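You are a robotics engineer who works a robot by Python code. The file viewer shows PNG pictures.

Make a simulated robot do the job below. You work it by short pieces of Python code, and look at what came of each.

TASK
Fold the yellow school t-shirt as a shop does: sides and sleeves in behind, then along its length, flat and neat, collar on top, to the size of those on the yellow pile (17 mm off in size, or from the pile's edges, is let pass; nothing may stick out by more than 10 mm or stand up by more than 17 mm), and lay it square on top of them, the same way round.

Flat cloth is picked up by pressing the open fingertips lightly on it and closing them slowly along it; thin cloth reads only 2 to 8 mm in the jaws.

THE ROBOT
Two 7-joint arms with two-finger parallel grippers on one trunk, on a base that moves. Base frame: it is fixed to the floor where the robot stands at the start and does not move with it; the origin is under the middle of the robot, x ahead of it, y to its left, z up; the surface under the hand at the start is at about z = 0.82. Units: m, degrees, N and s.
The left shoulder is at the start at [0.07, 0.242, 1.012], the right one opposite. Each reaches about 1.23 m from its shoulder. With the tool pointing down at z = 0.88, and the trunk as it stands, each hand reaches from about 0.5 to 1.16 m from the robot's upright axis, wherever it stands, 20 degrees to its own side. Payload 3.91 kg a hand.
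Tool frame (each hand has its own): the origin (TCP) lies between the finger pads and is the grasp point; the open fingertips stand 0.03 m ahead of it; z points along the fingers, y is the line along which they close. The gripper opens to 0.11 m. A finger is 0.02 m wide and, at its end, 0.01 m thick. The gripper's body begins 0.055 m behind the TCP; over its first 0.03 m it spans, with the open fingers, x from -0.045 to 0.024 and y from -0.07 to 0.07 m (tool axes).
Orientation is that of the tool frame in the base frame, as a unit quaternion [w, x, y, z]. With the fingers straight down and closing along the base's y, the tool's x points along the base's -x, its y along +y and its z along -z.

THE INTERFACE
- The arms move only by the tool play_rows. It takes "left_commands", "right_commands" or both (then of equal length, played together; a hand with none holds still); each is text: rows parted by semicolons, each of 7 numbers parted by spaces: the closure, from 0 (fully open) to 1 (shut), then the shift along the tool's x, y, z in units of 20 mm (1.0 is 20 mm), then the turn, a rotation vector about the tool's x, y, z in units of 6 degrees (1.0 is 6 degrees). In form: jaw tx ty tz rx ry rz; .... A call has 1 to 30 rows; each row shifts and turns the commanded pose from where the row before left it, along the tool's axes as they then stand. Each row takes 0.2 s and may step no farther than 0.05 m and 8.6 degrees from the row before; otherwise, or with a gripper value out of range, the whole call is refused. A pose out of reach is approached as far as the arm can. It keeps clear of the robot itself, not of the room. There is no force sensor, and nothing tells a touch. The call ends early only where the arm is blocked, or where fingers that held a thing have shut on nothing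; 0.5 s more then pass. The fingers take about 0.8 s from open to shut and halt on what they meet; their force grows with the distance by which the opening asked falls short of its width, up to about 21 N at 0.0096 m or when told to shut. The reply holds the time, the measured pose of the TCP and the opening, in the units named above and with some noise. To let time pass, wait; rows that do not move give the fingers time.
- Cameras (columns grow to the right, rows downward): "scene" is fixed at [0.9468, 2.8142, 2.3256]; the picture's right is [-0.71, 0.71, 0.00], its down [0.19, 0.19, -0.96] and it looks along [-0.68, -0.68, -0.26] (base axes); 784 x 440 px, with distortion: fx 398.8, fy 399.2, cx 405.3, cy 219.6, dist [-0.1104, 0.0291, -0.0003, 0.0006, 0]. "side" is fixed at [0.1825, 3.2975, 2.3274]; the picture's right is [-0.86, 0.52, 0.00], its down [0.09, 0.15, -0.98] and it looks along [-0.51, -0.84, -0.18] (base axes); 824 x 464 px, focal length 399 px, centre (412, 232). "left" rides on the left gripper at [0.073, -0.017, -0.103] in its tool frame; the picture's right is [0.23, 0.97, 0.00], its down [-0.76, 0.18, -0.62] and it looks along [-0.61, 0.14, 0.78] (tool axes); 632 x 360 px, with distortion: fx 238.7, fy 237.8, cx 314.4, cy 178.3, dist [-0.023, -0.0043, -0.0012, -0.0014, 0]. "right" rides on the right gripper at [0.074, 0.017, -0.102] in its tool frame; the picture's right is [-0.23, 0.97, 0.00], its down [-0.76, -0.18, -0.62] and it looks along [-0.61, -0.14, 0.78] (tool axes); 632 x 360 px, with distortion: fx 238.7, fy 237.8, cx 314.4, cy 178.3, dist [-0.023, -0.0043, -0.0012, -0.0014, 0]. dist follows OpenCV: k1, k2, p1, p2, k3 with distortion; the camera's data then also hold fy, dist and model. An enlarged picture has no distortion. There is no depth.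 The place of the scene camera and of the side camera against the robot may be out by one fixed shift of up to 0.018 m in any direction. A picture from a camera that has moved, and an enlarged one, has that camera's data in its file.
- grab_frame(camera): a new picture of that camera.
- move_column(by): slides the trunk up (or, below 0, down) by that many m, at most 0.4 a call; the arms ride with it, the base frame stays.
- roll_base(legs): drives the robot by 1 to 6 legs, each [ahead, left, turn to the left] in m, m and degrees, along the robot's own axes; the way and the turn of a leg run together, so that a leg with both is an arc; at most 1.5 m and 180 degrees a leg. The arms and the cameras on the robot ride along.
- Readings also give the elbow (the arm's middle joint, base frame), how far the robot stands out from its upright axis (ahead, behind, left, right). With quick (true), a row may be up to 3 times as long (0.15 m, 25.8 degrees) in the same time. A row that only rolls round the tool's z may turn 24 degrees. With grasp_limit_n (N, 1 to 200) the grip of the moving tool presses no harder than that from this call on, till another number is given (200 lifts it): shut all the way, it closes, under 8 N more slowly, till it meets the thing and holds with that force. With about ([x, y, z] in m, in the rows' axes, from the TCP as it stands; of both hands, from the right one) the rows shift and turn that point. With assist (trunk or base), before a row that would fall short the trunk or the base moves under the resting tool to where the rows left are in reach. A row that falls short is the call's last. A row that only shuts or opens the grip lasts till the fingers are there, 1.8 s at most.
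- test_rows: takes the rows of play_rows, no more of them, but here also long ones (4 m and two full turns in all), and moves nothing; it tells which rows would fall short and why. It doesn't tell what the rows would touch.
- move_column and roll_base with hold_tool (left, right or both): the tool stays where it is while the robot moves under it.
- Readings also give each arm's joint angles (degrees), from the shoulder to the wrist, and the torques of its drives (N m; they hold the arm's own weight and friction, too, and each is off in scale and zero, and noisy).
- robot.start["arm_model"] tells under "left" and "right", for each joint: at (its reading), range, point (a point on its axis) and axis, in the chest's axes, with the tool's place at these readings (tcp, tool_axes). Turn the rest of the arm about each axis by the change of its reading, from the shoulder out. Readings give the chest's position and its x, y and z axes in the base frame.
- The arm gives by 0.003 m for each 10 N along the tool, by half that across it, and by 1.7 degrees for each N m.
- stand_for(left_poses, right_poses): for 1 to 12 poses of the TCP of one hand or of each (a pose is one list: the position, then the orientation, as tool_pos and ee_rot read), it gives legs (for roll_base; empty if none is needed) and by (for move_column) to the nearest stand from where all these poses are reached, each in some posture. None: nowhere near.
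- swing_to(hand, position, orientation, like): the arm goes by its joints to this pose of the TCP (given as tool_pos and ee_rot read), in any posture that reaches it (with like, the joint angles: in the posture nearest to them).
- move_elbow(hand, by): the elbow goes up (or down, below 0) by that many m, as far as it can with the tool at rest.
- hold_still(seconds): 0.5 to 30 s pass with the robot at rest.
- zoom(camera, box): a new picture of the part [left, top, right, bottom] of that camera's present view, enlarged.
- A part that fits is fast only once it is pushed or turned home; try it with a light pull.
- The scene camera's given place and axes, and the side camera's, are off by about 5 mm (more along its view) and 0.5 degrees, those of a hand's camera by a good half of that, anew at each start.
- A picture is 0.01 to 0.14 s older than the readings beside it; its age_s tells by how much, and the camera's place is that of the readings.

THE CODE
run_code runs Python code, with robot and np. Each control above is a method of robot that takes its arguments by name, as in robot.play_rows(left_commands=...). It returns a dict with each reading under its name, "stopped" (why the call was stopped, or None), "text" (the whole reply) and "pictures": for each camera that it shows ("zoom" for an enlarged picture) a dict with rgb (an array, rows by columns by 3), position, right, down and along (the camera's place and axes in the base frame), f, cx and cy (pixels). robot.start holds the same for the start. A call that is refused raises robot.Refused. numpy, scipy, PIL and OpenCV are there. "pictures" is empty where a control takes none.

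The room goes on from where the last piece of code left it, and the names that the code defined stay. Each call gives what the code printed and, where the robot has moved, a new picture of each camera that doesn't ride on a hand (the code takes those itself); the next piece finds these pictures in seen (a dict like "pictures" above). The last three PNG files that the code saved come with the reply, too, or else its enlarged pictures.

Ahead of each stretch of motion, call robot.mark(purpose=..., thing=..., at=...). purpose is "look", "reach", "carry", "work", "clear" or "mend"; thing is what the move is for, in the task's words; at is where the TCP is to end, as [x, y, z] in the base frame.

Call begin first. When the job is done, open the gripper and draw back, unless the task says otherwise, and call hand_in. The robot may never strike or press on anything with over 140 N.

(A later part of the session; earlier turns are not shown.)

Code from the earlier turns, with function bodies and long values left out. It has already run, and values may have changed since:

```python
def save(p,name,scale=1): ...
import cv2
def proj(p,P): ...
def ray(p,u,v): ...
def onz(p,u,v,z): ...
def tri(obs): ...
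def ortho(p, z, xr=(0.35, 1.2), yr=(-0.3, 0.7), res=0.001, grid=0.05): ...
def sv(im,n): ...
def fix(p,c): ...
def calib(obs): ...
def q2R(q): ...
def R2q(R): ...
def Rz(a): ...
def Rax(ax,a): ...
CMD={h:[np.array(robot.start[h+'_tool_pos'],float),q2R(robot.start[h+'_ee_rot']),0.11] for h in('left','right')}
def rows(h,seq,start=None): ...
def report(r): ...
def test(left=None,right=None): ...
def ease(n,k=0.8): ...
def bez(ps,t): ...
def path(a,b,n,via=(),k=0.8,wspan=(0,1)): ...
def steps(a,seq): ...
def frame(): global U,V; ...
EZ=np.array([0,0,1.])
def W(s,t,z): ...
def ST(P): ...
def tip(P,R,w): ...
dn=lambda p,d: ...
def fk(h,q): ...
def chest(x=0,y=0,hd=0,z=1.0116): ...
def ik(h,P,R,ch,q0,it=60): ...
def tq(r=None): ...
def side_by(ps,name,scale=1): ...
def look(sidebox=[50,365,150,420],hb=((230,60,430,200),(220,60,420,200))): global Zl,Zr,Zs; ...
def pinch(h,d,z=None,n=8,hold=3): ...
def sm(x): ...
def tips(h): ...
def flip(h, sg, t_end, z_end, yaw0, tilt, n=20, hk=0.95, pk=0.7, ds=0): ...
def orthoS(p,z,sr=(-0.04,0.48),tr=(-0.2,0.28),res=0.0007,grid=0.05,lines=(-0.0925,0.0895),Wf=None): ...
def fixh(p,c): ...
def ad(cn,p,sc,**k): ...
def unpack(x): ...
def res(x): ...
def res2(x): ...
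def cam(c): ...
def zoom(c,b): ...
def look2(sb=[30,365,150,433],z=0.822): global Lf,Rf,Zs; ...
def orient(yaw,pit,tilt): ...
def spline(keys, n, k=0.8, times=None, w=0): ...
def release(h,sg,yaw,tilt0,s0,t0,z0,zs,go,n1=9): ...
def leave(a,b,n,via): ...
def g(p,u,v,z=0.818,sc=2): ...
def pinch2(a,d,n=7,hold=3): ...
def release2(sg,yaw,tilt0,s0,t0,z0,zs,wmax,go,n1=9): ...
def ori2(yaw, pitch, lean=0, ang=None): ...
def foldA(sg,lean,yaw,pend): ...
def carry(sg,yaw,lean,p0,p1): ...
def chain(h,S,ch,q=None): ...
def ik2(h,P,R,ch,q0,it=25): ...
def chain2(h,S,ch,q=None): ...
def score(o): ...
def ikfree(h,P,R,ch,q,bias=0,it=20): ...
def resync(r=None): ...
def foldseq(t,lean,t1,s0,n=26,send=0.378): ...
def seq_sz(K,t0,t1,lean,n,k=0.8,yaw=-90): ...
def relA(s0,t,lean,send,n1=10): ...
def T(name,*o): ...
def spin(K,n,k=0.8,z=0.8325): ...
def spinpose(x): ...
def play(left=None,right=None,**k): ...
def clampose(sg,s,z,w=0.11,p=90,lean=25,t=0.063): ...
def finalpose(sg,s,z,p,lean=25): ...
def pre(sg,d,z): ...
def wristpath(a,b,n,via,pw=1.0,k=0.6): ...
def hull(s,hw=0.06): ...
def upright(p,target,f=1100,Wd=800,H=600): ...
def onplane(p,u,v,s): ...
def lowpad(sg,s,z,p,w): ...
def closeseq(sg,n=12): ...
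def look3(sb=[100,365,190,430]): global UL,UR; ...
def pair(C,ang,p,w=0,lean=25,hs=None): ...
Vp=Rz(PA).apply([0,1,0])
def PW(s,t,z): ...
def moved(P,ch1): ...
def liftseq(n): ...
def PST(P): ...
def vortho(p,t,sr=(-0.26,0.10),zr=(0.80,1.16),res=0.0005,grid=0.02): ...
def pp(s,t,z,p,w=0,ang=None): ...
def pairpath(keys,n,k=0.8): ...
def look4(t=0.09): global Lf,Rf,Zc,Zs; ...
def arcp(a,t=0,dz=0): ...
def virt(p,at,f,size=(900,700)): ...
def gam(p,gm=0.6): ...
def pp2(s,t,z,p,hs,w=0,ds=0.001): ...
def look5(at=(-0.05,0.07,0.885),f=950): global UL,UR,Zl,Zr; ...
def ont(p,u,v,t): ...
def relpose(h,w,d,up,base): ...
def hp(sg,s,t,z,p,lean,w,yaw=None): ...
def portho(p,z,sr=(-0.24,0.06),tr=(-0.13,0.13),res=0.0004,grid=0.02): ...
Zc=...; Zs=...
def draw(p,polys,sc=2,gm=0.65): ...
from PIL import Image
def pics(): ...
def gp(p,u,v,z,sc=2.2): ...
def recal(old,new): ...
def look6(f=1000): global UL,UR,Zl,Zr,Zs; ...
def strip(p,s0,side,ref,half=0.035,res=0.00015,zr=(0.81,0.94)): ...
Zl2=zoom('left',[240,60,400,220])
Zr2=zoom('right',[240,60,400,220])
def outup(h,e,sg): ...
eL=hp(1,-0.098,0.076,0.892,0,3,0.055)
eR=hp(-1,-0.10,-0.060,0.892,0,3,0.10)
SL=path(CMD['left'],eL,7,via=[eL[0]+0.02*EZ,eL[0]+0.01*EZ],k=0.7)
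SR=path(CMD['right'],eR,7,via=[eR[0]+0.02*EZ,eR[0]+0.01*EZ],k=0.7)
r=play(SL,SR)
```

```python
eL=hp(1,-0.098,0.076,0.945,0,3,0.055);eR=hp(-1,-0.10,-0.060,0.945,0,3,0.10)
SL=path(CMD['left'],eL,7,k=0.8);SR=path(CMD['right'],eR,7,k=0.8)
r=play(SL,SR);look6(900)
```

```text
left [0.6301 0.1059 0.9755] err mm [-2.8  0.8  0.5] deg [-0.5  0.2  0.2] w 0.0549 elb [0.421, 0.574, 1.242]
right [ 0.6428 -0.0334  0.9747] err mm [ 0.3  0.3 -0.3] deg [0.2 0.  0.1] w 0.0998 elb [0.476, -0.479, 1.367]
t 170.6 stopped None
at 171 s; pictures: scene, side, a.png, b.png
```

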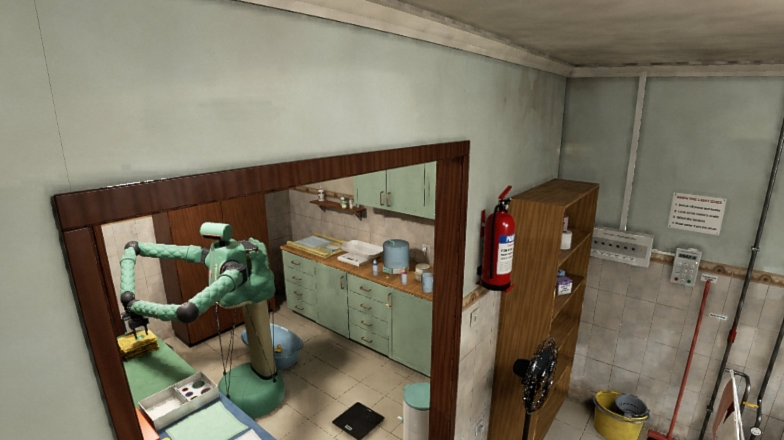

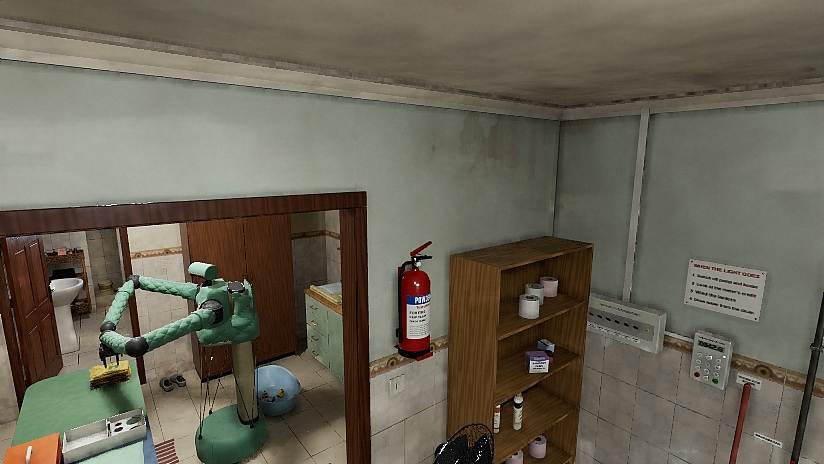

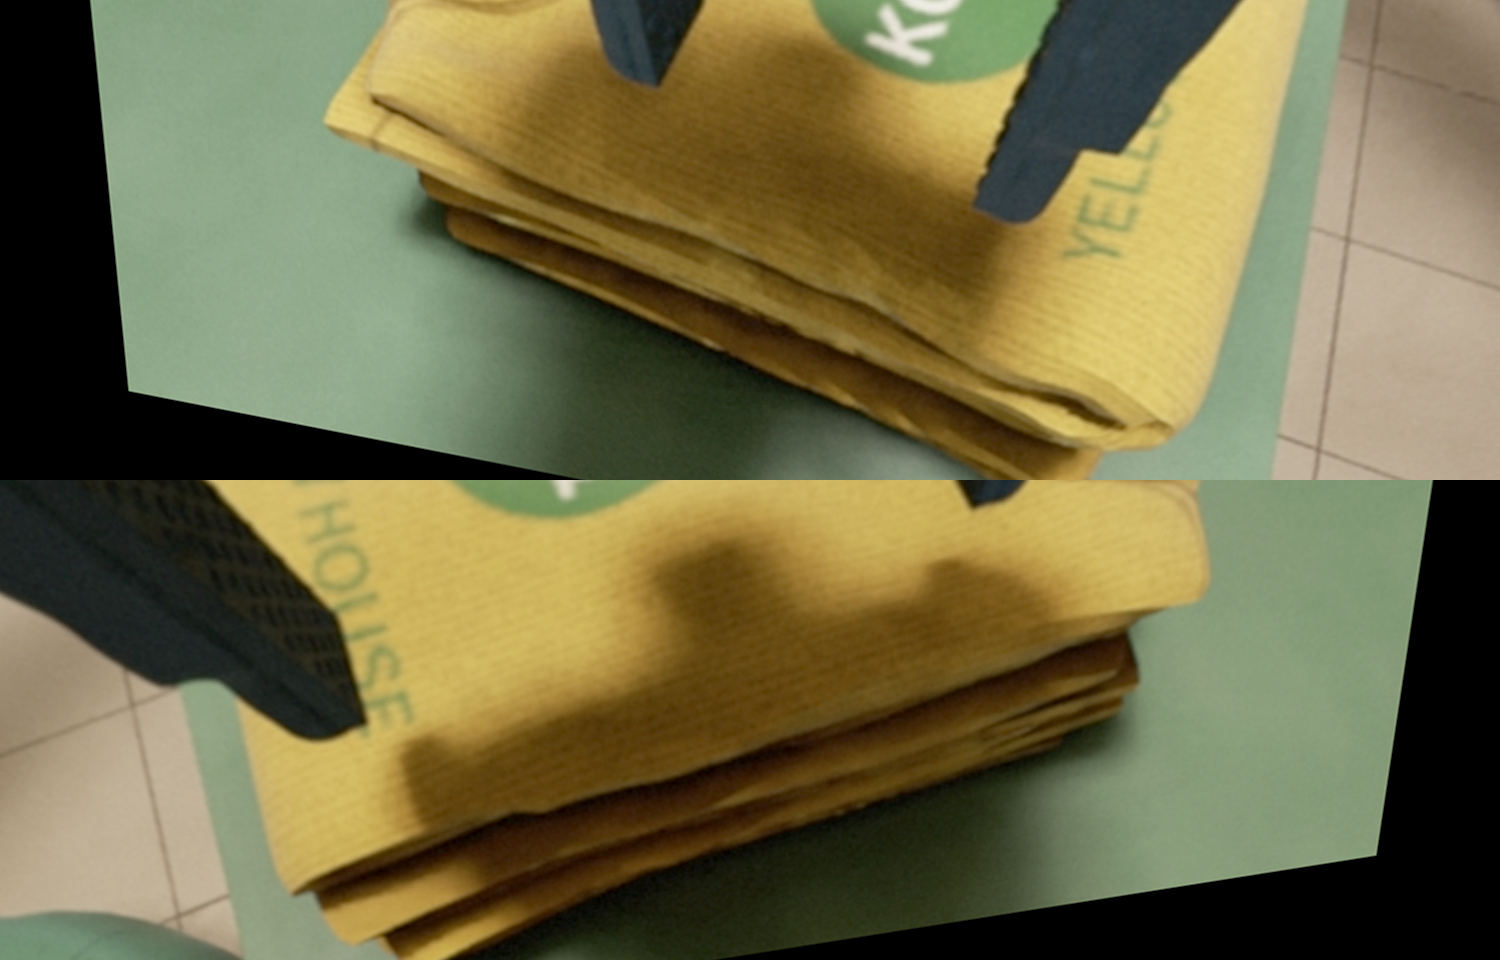

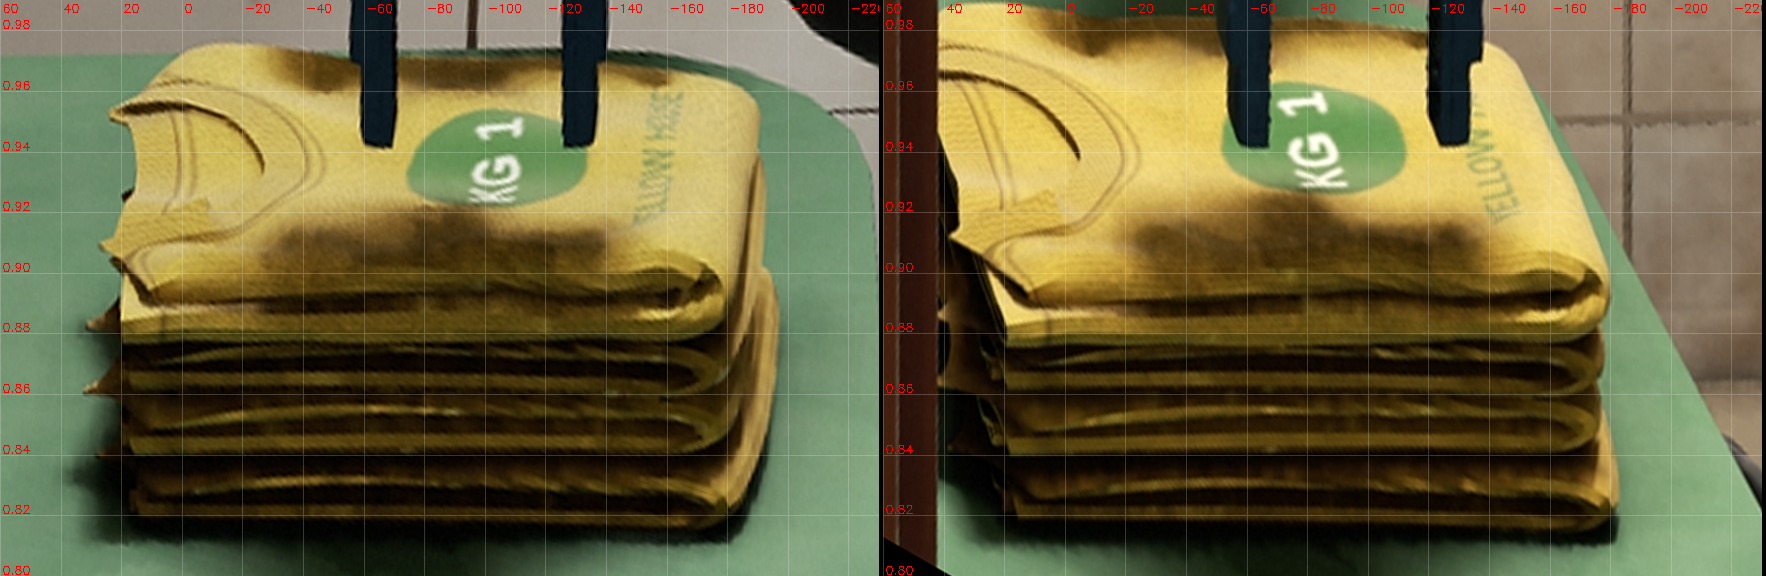

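```python
Zl=zoom('left',[130,30,520,250]);Zr=zoom('right',[112,30,502,250]);print(PST(Zl['position']).round(3),PST(Zr['position']).round(3))
side_by([portho(Zl,0.905,sr=(-0.21,0.05),tr=(-0.11,0.12),res=0.00035),portho(Zr,0.905,sr=(-0.21,0.05),tr=(-0.11,0.12),res=0.00035),portho(Zs,0.900,sr=(-0.21,0.05),tr=(-0.11,0.12),res=0.00035)],'a.png',0.95)
```

```text
[-0.122  0.157  1.071] [-0.116 -0.138  1.069]
at 171 s; pictures: a.png
```

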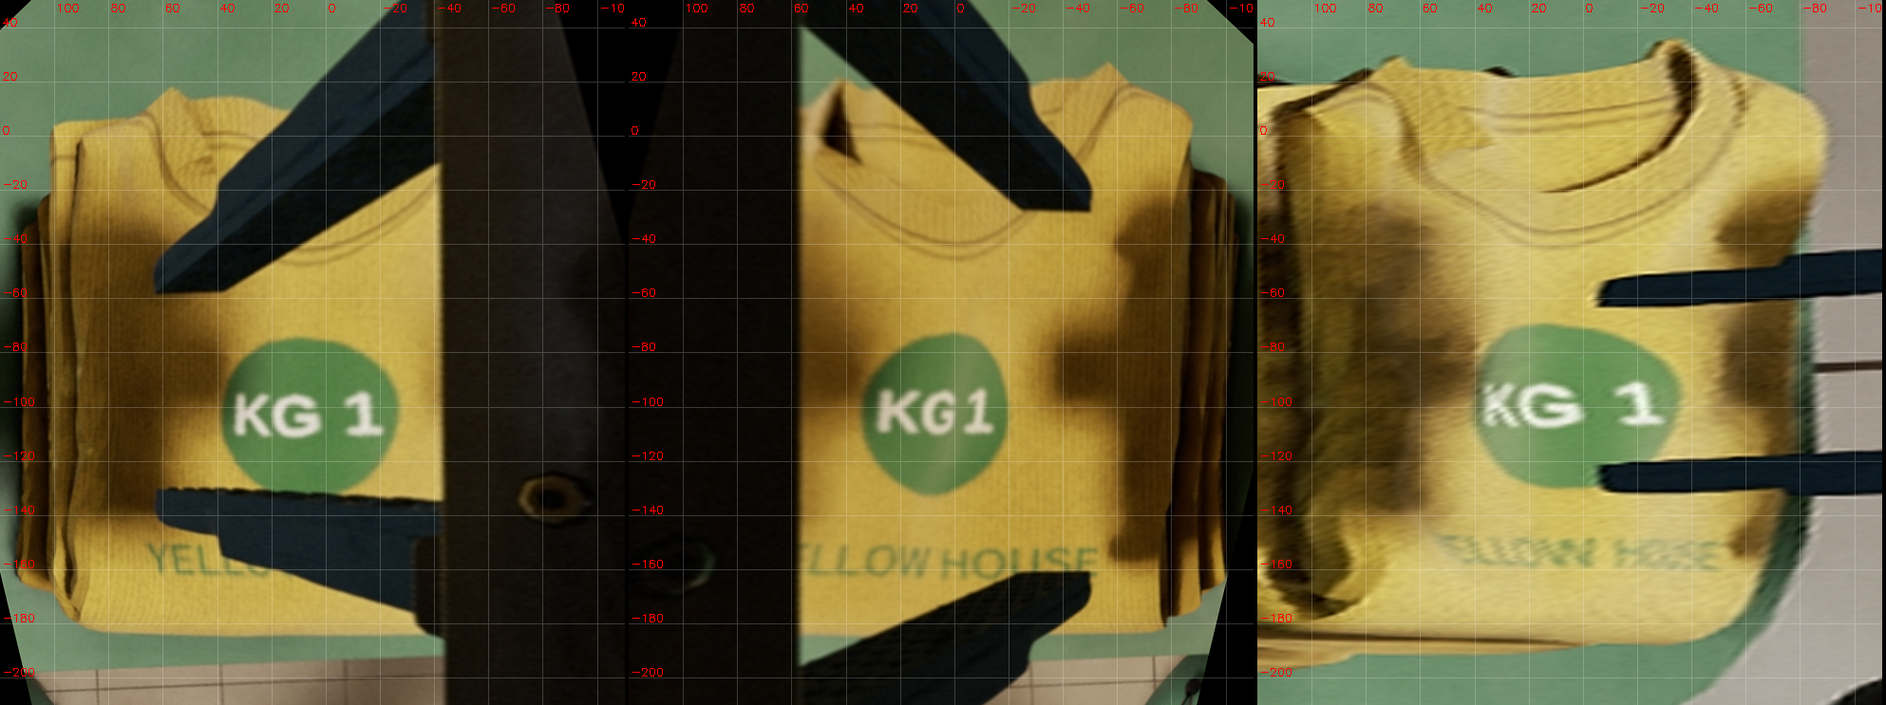

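```python
def pat(l,rr,zp=0.893,zup=0.94,nxt=None):
    S={}
    for h,sg,a in(('left',1,l),('right',-1,rr)):
        s,t,w,ln=a[:4];z=a[4] if len(a)>4 else zp
        e=hp(sg,s,t,z,0,ln,w);u=hp(sg,s,t,zup,0,ln,w)
        S[h]=path(CMD[h],e,9,via=[e[0]+(zup-z+0.005)*EZ,e[0]+(zup-z)*EZ,e[0]+0.012*EZ],k=0.7,wspan=(0,0.4))+[e,e]+path(e,u,6,k=0.7)
    return S['left'],S['right']
SL,SR=pat((-0.131,0.064,0.06,6),(-0.055,-0.043,0.08,6))
print(np.round([PST(x[0]+x[1].apply([0,0,0.03])) for x in SR],3),[round(x[2],3) for x in SR]);tx=test(SL,SR)['text'];print(tx)
def look7():
    global Zl,Zr,Zs,Zc
    Zl=zoom('left',[130,30,520,250]);Zr=zoom('right',[112,30,502,250]);Zs=zoom('side',[80,352,145,398]);Zc=zoom('scene',[112,322,172,364])
    k=dict(sr=(-0.21,0.05),tr=(-0.11,0.12),res=0.00035)
    side_by([portho(Zl,0.905,**k),portho(Zr,0.905,**k),portho(Zs,0.901,**k)],'a.png',0.95)
    side_by([vortho(p,0.09,sr=(-0.23,0.06),zr=(0.80,0.99),res=0.00033) for p in(Zs,Zc)],'b.png',1.0)
if tx.startswith('every'):
    robot.mark(purpose='work',thing='yellow school t-shirt on the yellow pile',at=[float(x) for x in SL[9][0]])
    r=play(SL,SR);look7()
```

```text
[[-0.091 -0.057  0.945]
 [-0.079 -0.052  0.944]
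 [-0.067 -0.048  0.941]
 [-0.06  -0.046  0.935]
 [-0.056 -0.044  0.924]
 [-0.055 -0.044  0.913]
 [-0.055 -0.043  0.902]
 [-0.055 -0.043  0.896]
 [-0.055 -0.043  0.893]
 [-0.055 -0.043  0.893]
 [-0.055 -0.043  0.893]
 [-0.055 -0.043  0.898]
 [-0.055 -0.043  0.906]
 [-0.055 -0.043  0.916]
 [-0.055 -0.043  0.927]
 [-0.055 -0.043  0.935]
 [-0.055 -0.043  0.94 ]] [np.float64(0.097), np.float64(0.093), np.float64(0.086), np.float64(0.08), np.float64(0.08), np.float64(0.08), np.float64(0.08), np.float64(0.08), np.float64(0.08), 0.08, 0.08, np.float64(0.08), np.float64(0.08), np.float64(0.08), np.float64(0.08), np.float64(0.08), np.float64(0.08)]
every row is in reach
left [0.5993 0.0925 0.9703] err mm [-1.5  0.6  0.5] deg [-0.1  0.3  0.3] w 0.0607 elb [0.417, 0.58, 1.235]
right [ 0.6857 -0.014   0.9694] err mm [-0.4  0.6 -0.4] deg [ 0.2 -0.1 -0.2] w 0.08 elb [0.489, -0.462, 1.35]
t 174.6 stopped None
at 175 s; pictures: scene, side, a.png, b.png
```

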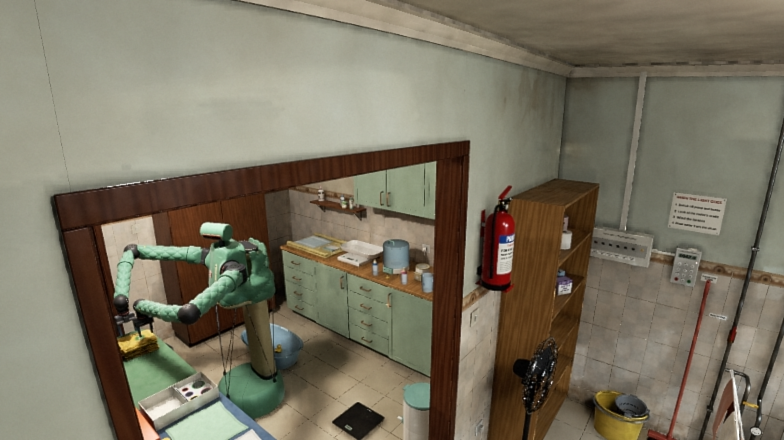

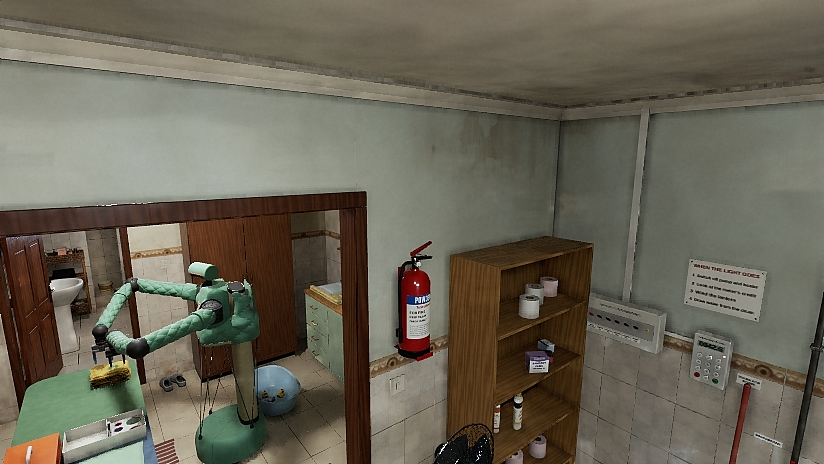

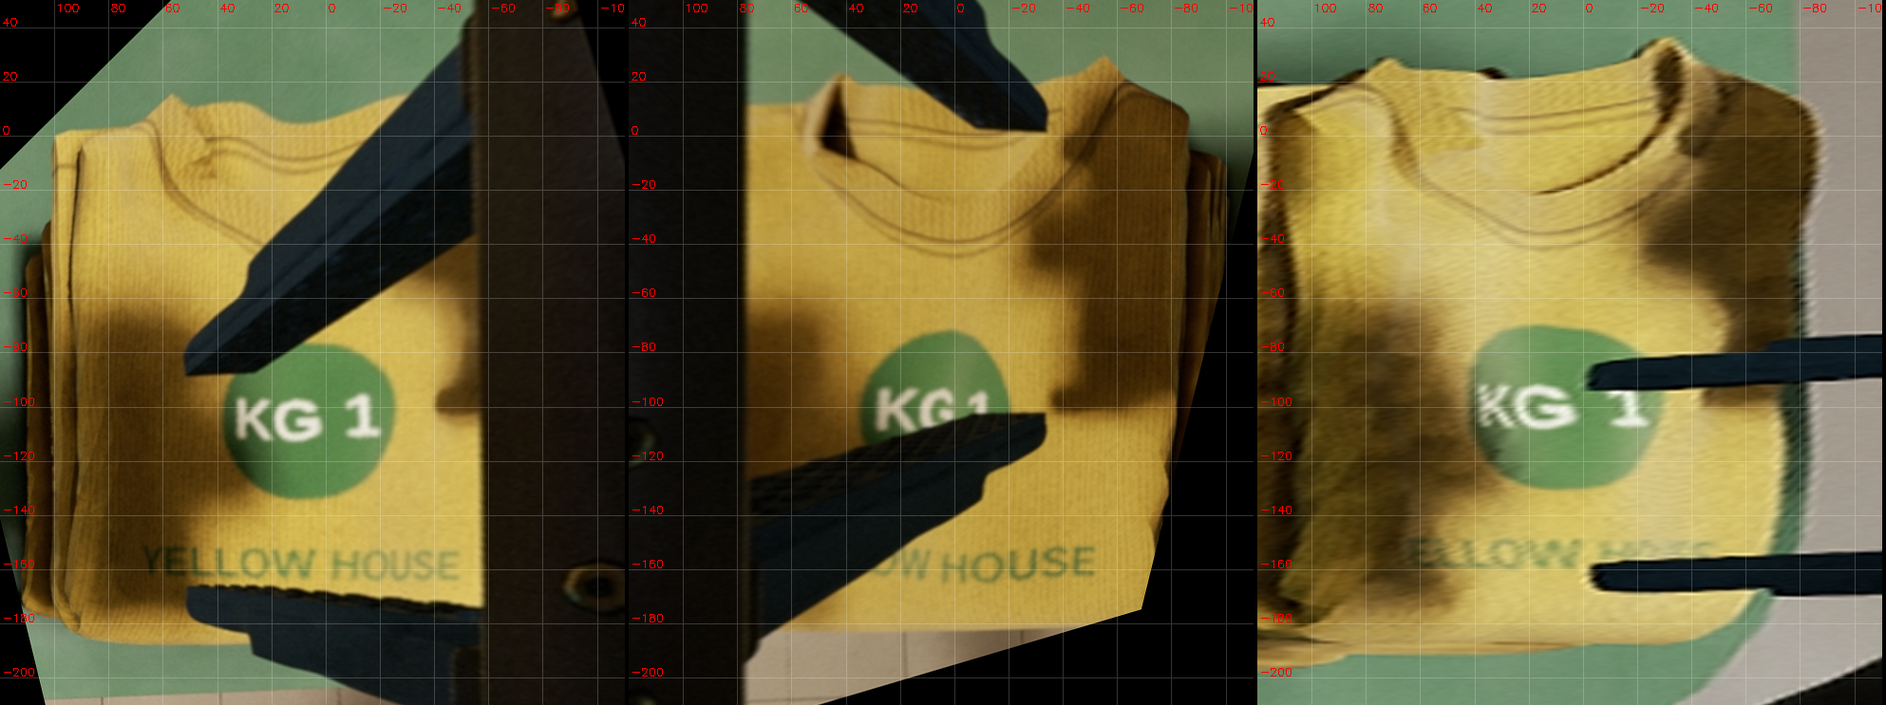

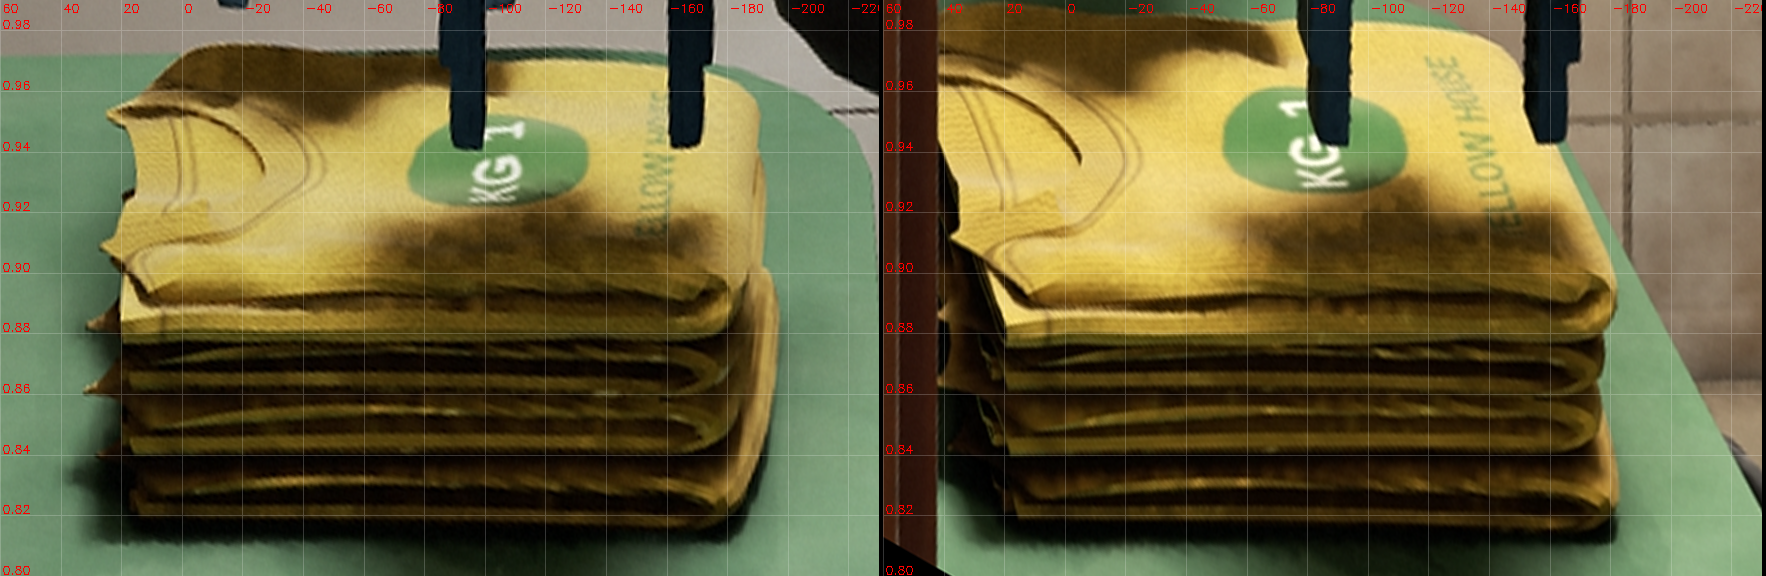

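```python
SL,SR=pat((-0.152,0.026,0.03,12,0.8935),(-0.068,-0.063,0.105,6,0.892))
tx=test(SL,SR)['text'];print(tx)
if tx.startswith('every'):
    robot.mark(purpose='work',thing='yellow school t-shirt on the yellow pile',at=[float(x) for x in SL[9][0]])
    r=play(SL,SR);look7()
```

```text
every row is in reach
left [0.5806 0.0557 0.9701] err mm [-2.2  0.3  0.8] deg [0.  0.1 0.2] w 0.0304 elb [0.422, 0.572, 1.223]
right [ 0.6748 -0.0351  0.969 ] err mm [ 0.   0.5 -0.8] deg [ 0.2  0.1 -0.2] w 0.1048 elb [0.478, -0.481, 1.353]
t 178.5 stopped None
at 178 s; pictures: scene, side, a.png, b.png
```

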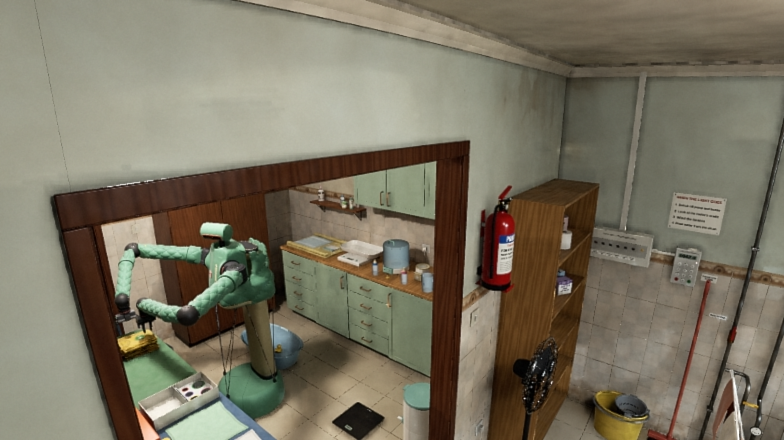

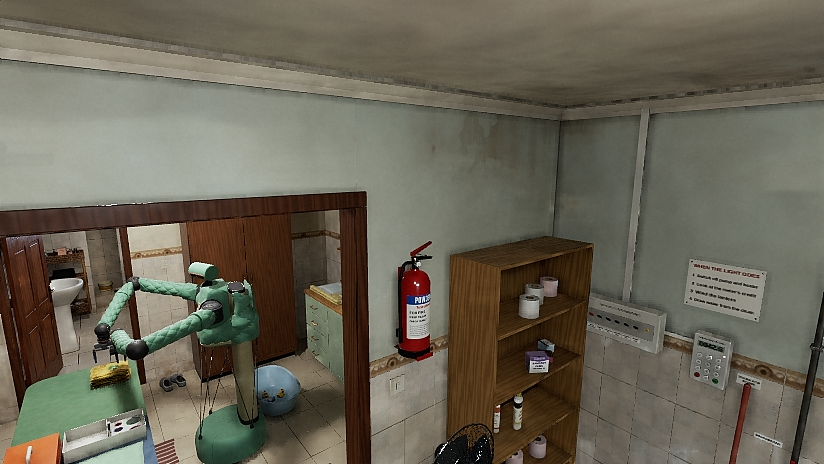

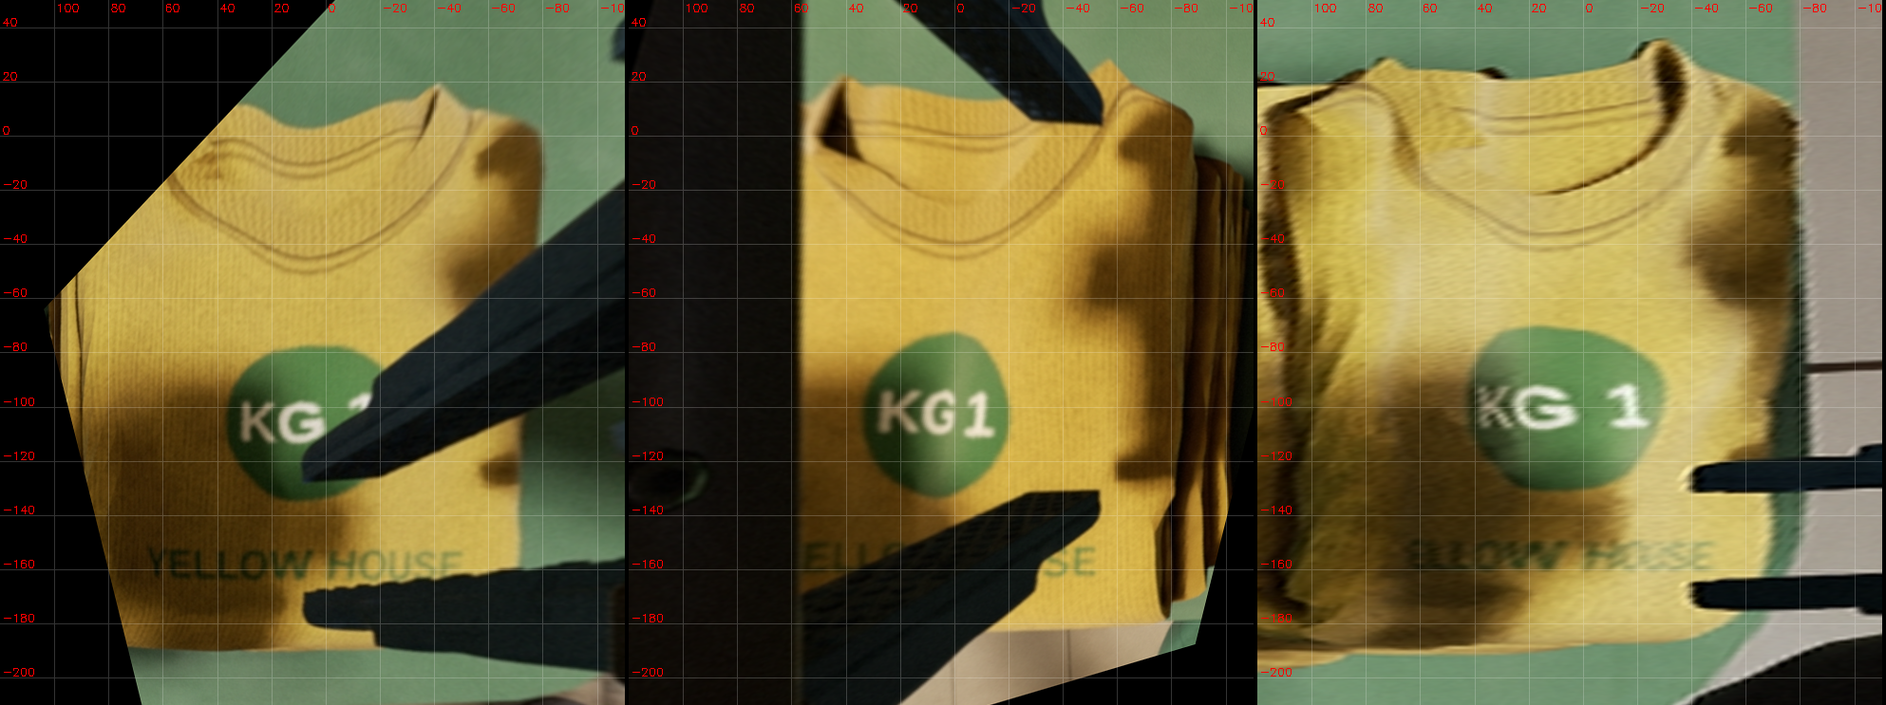

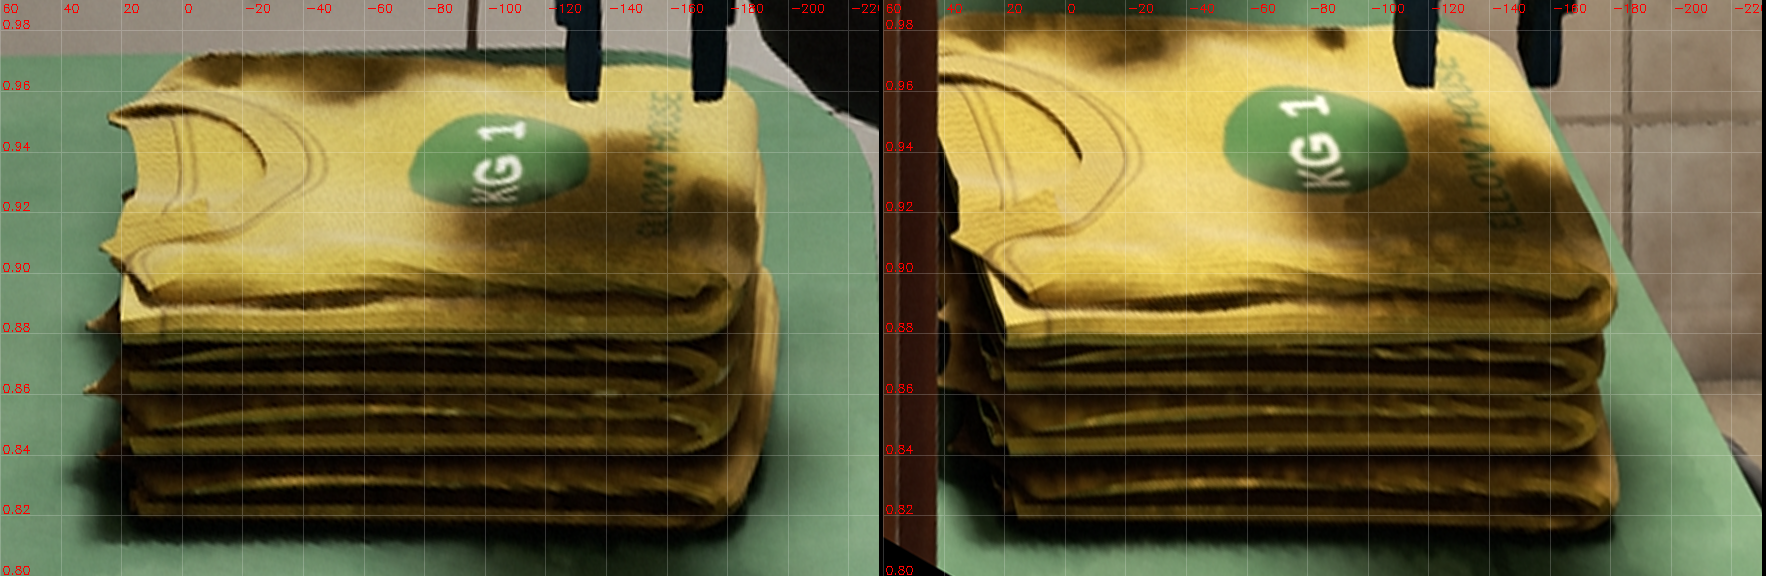

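```python
_,SR=pat((-0.152,0.026,0.03,12,0.8935),(-0.140,-0.021,0.05,4,0.8935))
SR=[tuple(CMD['right'])]*2+SR[:11]
e=SR[-1];eR=hp(-1,-0.11,-0.15,1.06,0,4,0.11)
SR+=path(e,eR,12,via=[e[0]+0.06*EZ,e[0]+0.13*EZ],k=0.8,wspan=(0.3,0.9))
eL=hp(1,-0.11,0.16,1.06,0,4,0.11)
SL=path(CMD['left'],eL,9,via=[CMD['left'][0]+0.07*Vp+0.04*EZ],k=0.5)
gap=[(PST(a[0])[1]-PST(b[0])[1]).round(3) for a,b in zip(SL,SR)];print(gap)
tx=test(SL,SR)['text'];print(tx)
if tx.startswith('every'):
    robot.mark(purpose='work',thing='yellow school t-shirt on the yellow pile',at=[float(x) for x in e[0]])
    r=play(SL,SR[:13])
    robot.mark(purpose='clear',thing='yellow school t-shirt on the yellow pile',at=[float(x) for x in eR[0]])
    r=play(None,SR[13:]);look7()
```

```text
[np.float64(0.108), np.float64(0.122), np.float64(0.13), np.float64(0.136), np.float64(0.144), np.float64(0.154), np.float64(0.166), np.float64(0.177), np.float64(0.185)]
every row is in reach
left [0.6119 0.1887 1.0899] err mm [-1.9  0.4 -0. ] deg [-0.4  0.2  0.2] w 0.11 elb [0.357, 0.642, 1.291]
right [0.5995 0.0031 0.9244] err mm [0.1 1.8 1. ] deg [-0.  -0.1 -0.1] w 0.0503 elb [0.495, -0.447, 1.348]
t 181.7 stopped None
left [0.6117 0.1876 1.0901] err mm [-2.1 -0.7  0.2] deg [-0.2  0.2  0.2] w 0.11 elb [0.357, 0.642, 1.29]
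right [ 0.6399 -0.1242  1.0893] err mm [-0.2  0.6 -0.6] deg [ 0.4  0.  -0.3] w 0.11 elb [0.403, -0.569, 1.407]
t 184.7 stopped None
at 185 s; pictures: scene, side, a.png, b.png
```

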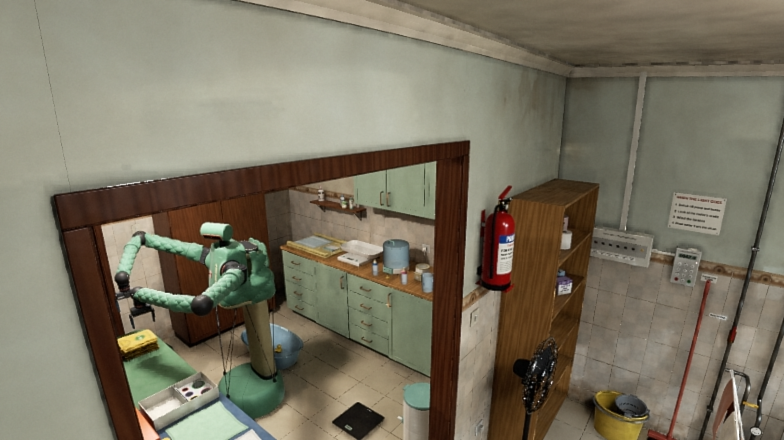

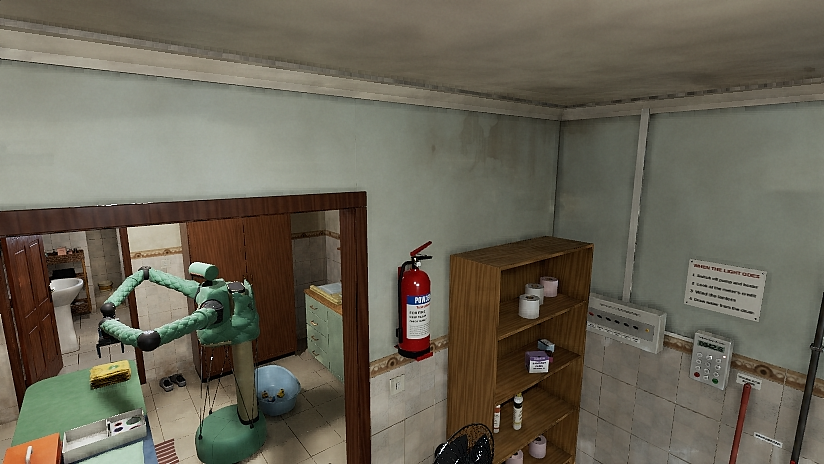

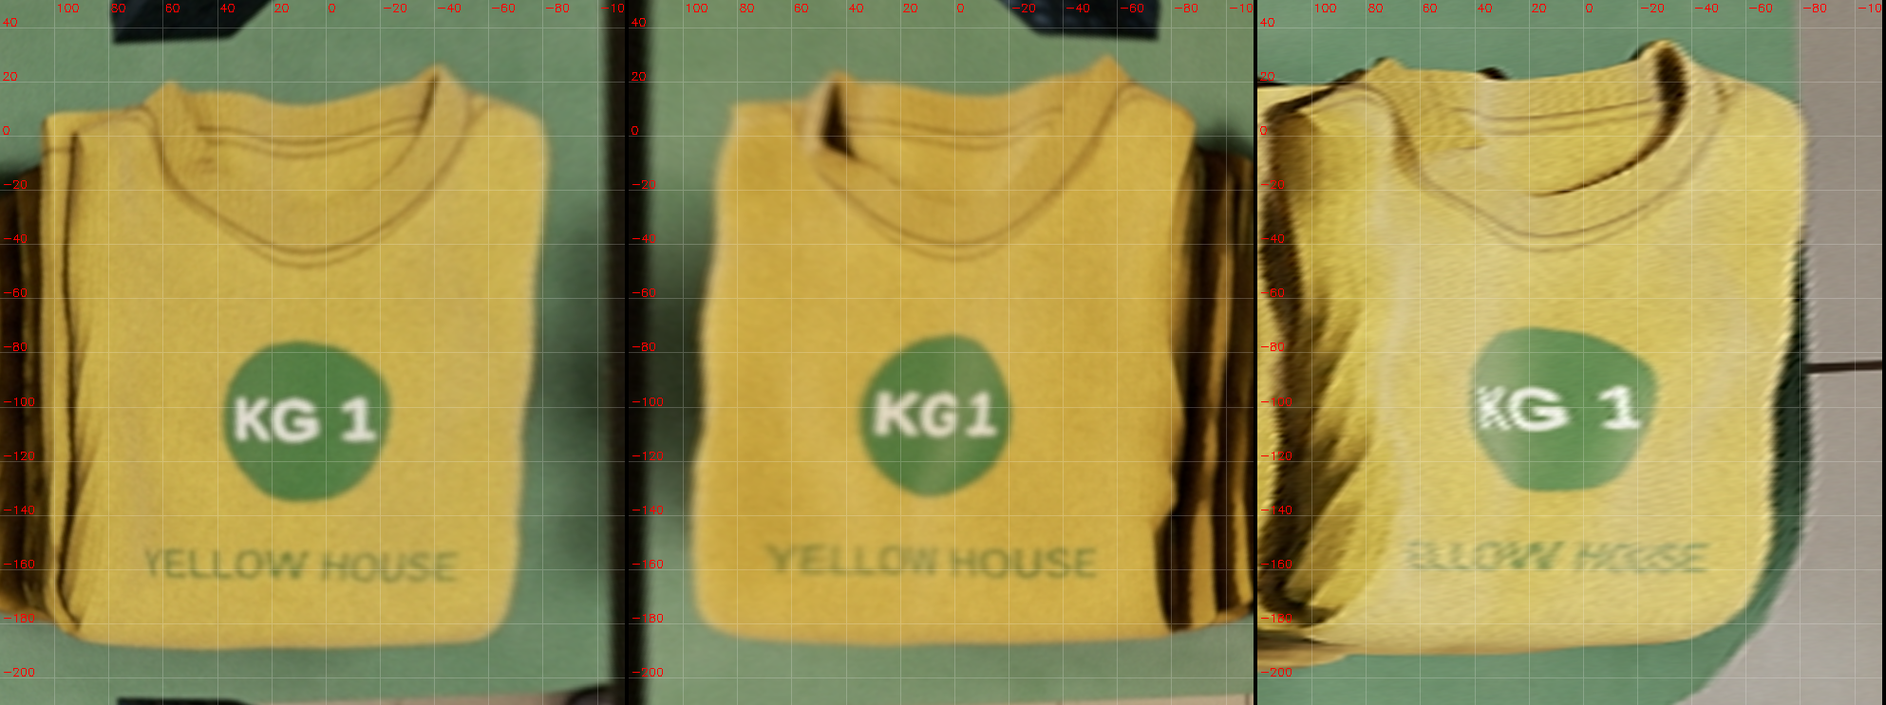

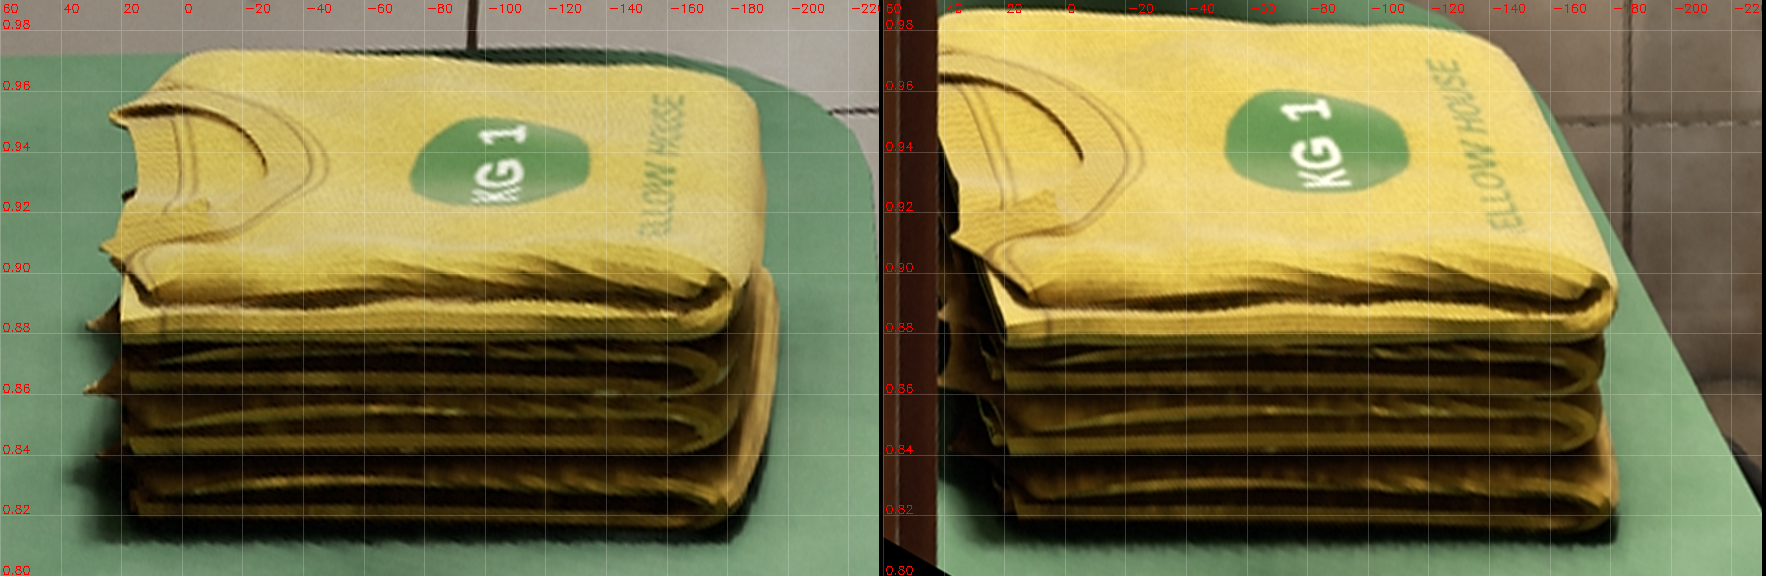

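```python
r=robot.hold_still(seconds=6);print(r['left_grip_width'],r['right_grip_width'])
Zl=zoom('left',[220,20,440,200]);Zr=zoom('right',[192,20,412,200]);Zs=zoom('side',[80,352,145,398])
k=dict(sr=(-0.21,0.05),tr=(-0.12,0.13),res=0.00035)
side_by([gam(dict(rgb=portho(Zl,0.880,**k)),0.75)['rgb'],gam(dict(rgb=portho(Zr,0.880,**k)),0.75)['rgb']],'a.png',1.1)
save(Zs,'b.png',1.5)
a=robot.start['pictures']['side']['rgb'][340:464,0:330];b=robot.grab_frame(camera='side')['pictures']['side']['rgb'][340:464,0:330]
a2=robot.start['pictures']['scene']['rgb'][316:440,110:440];b2=robot.grab_frame(camera='scene')['pictures']['scene']['rgb'][316:440,110:440]
Image.fromarray(cv2.resize(np.vstack([np.hstack([a,a2]),np.hstack([b,b2])]).astype(np.uint8),None,fx=2.7,fy=2.7,interpolation=cv2.INTER_CUBIC)).save('c.png')
```

```text
0.11 0.11
at 191 s; pictures: scene, side, a.png, b.png, c.png
```

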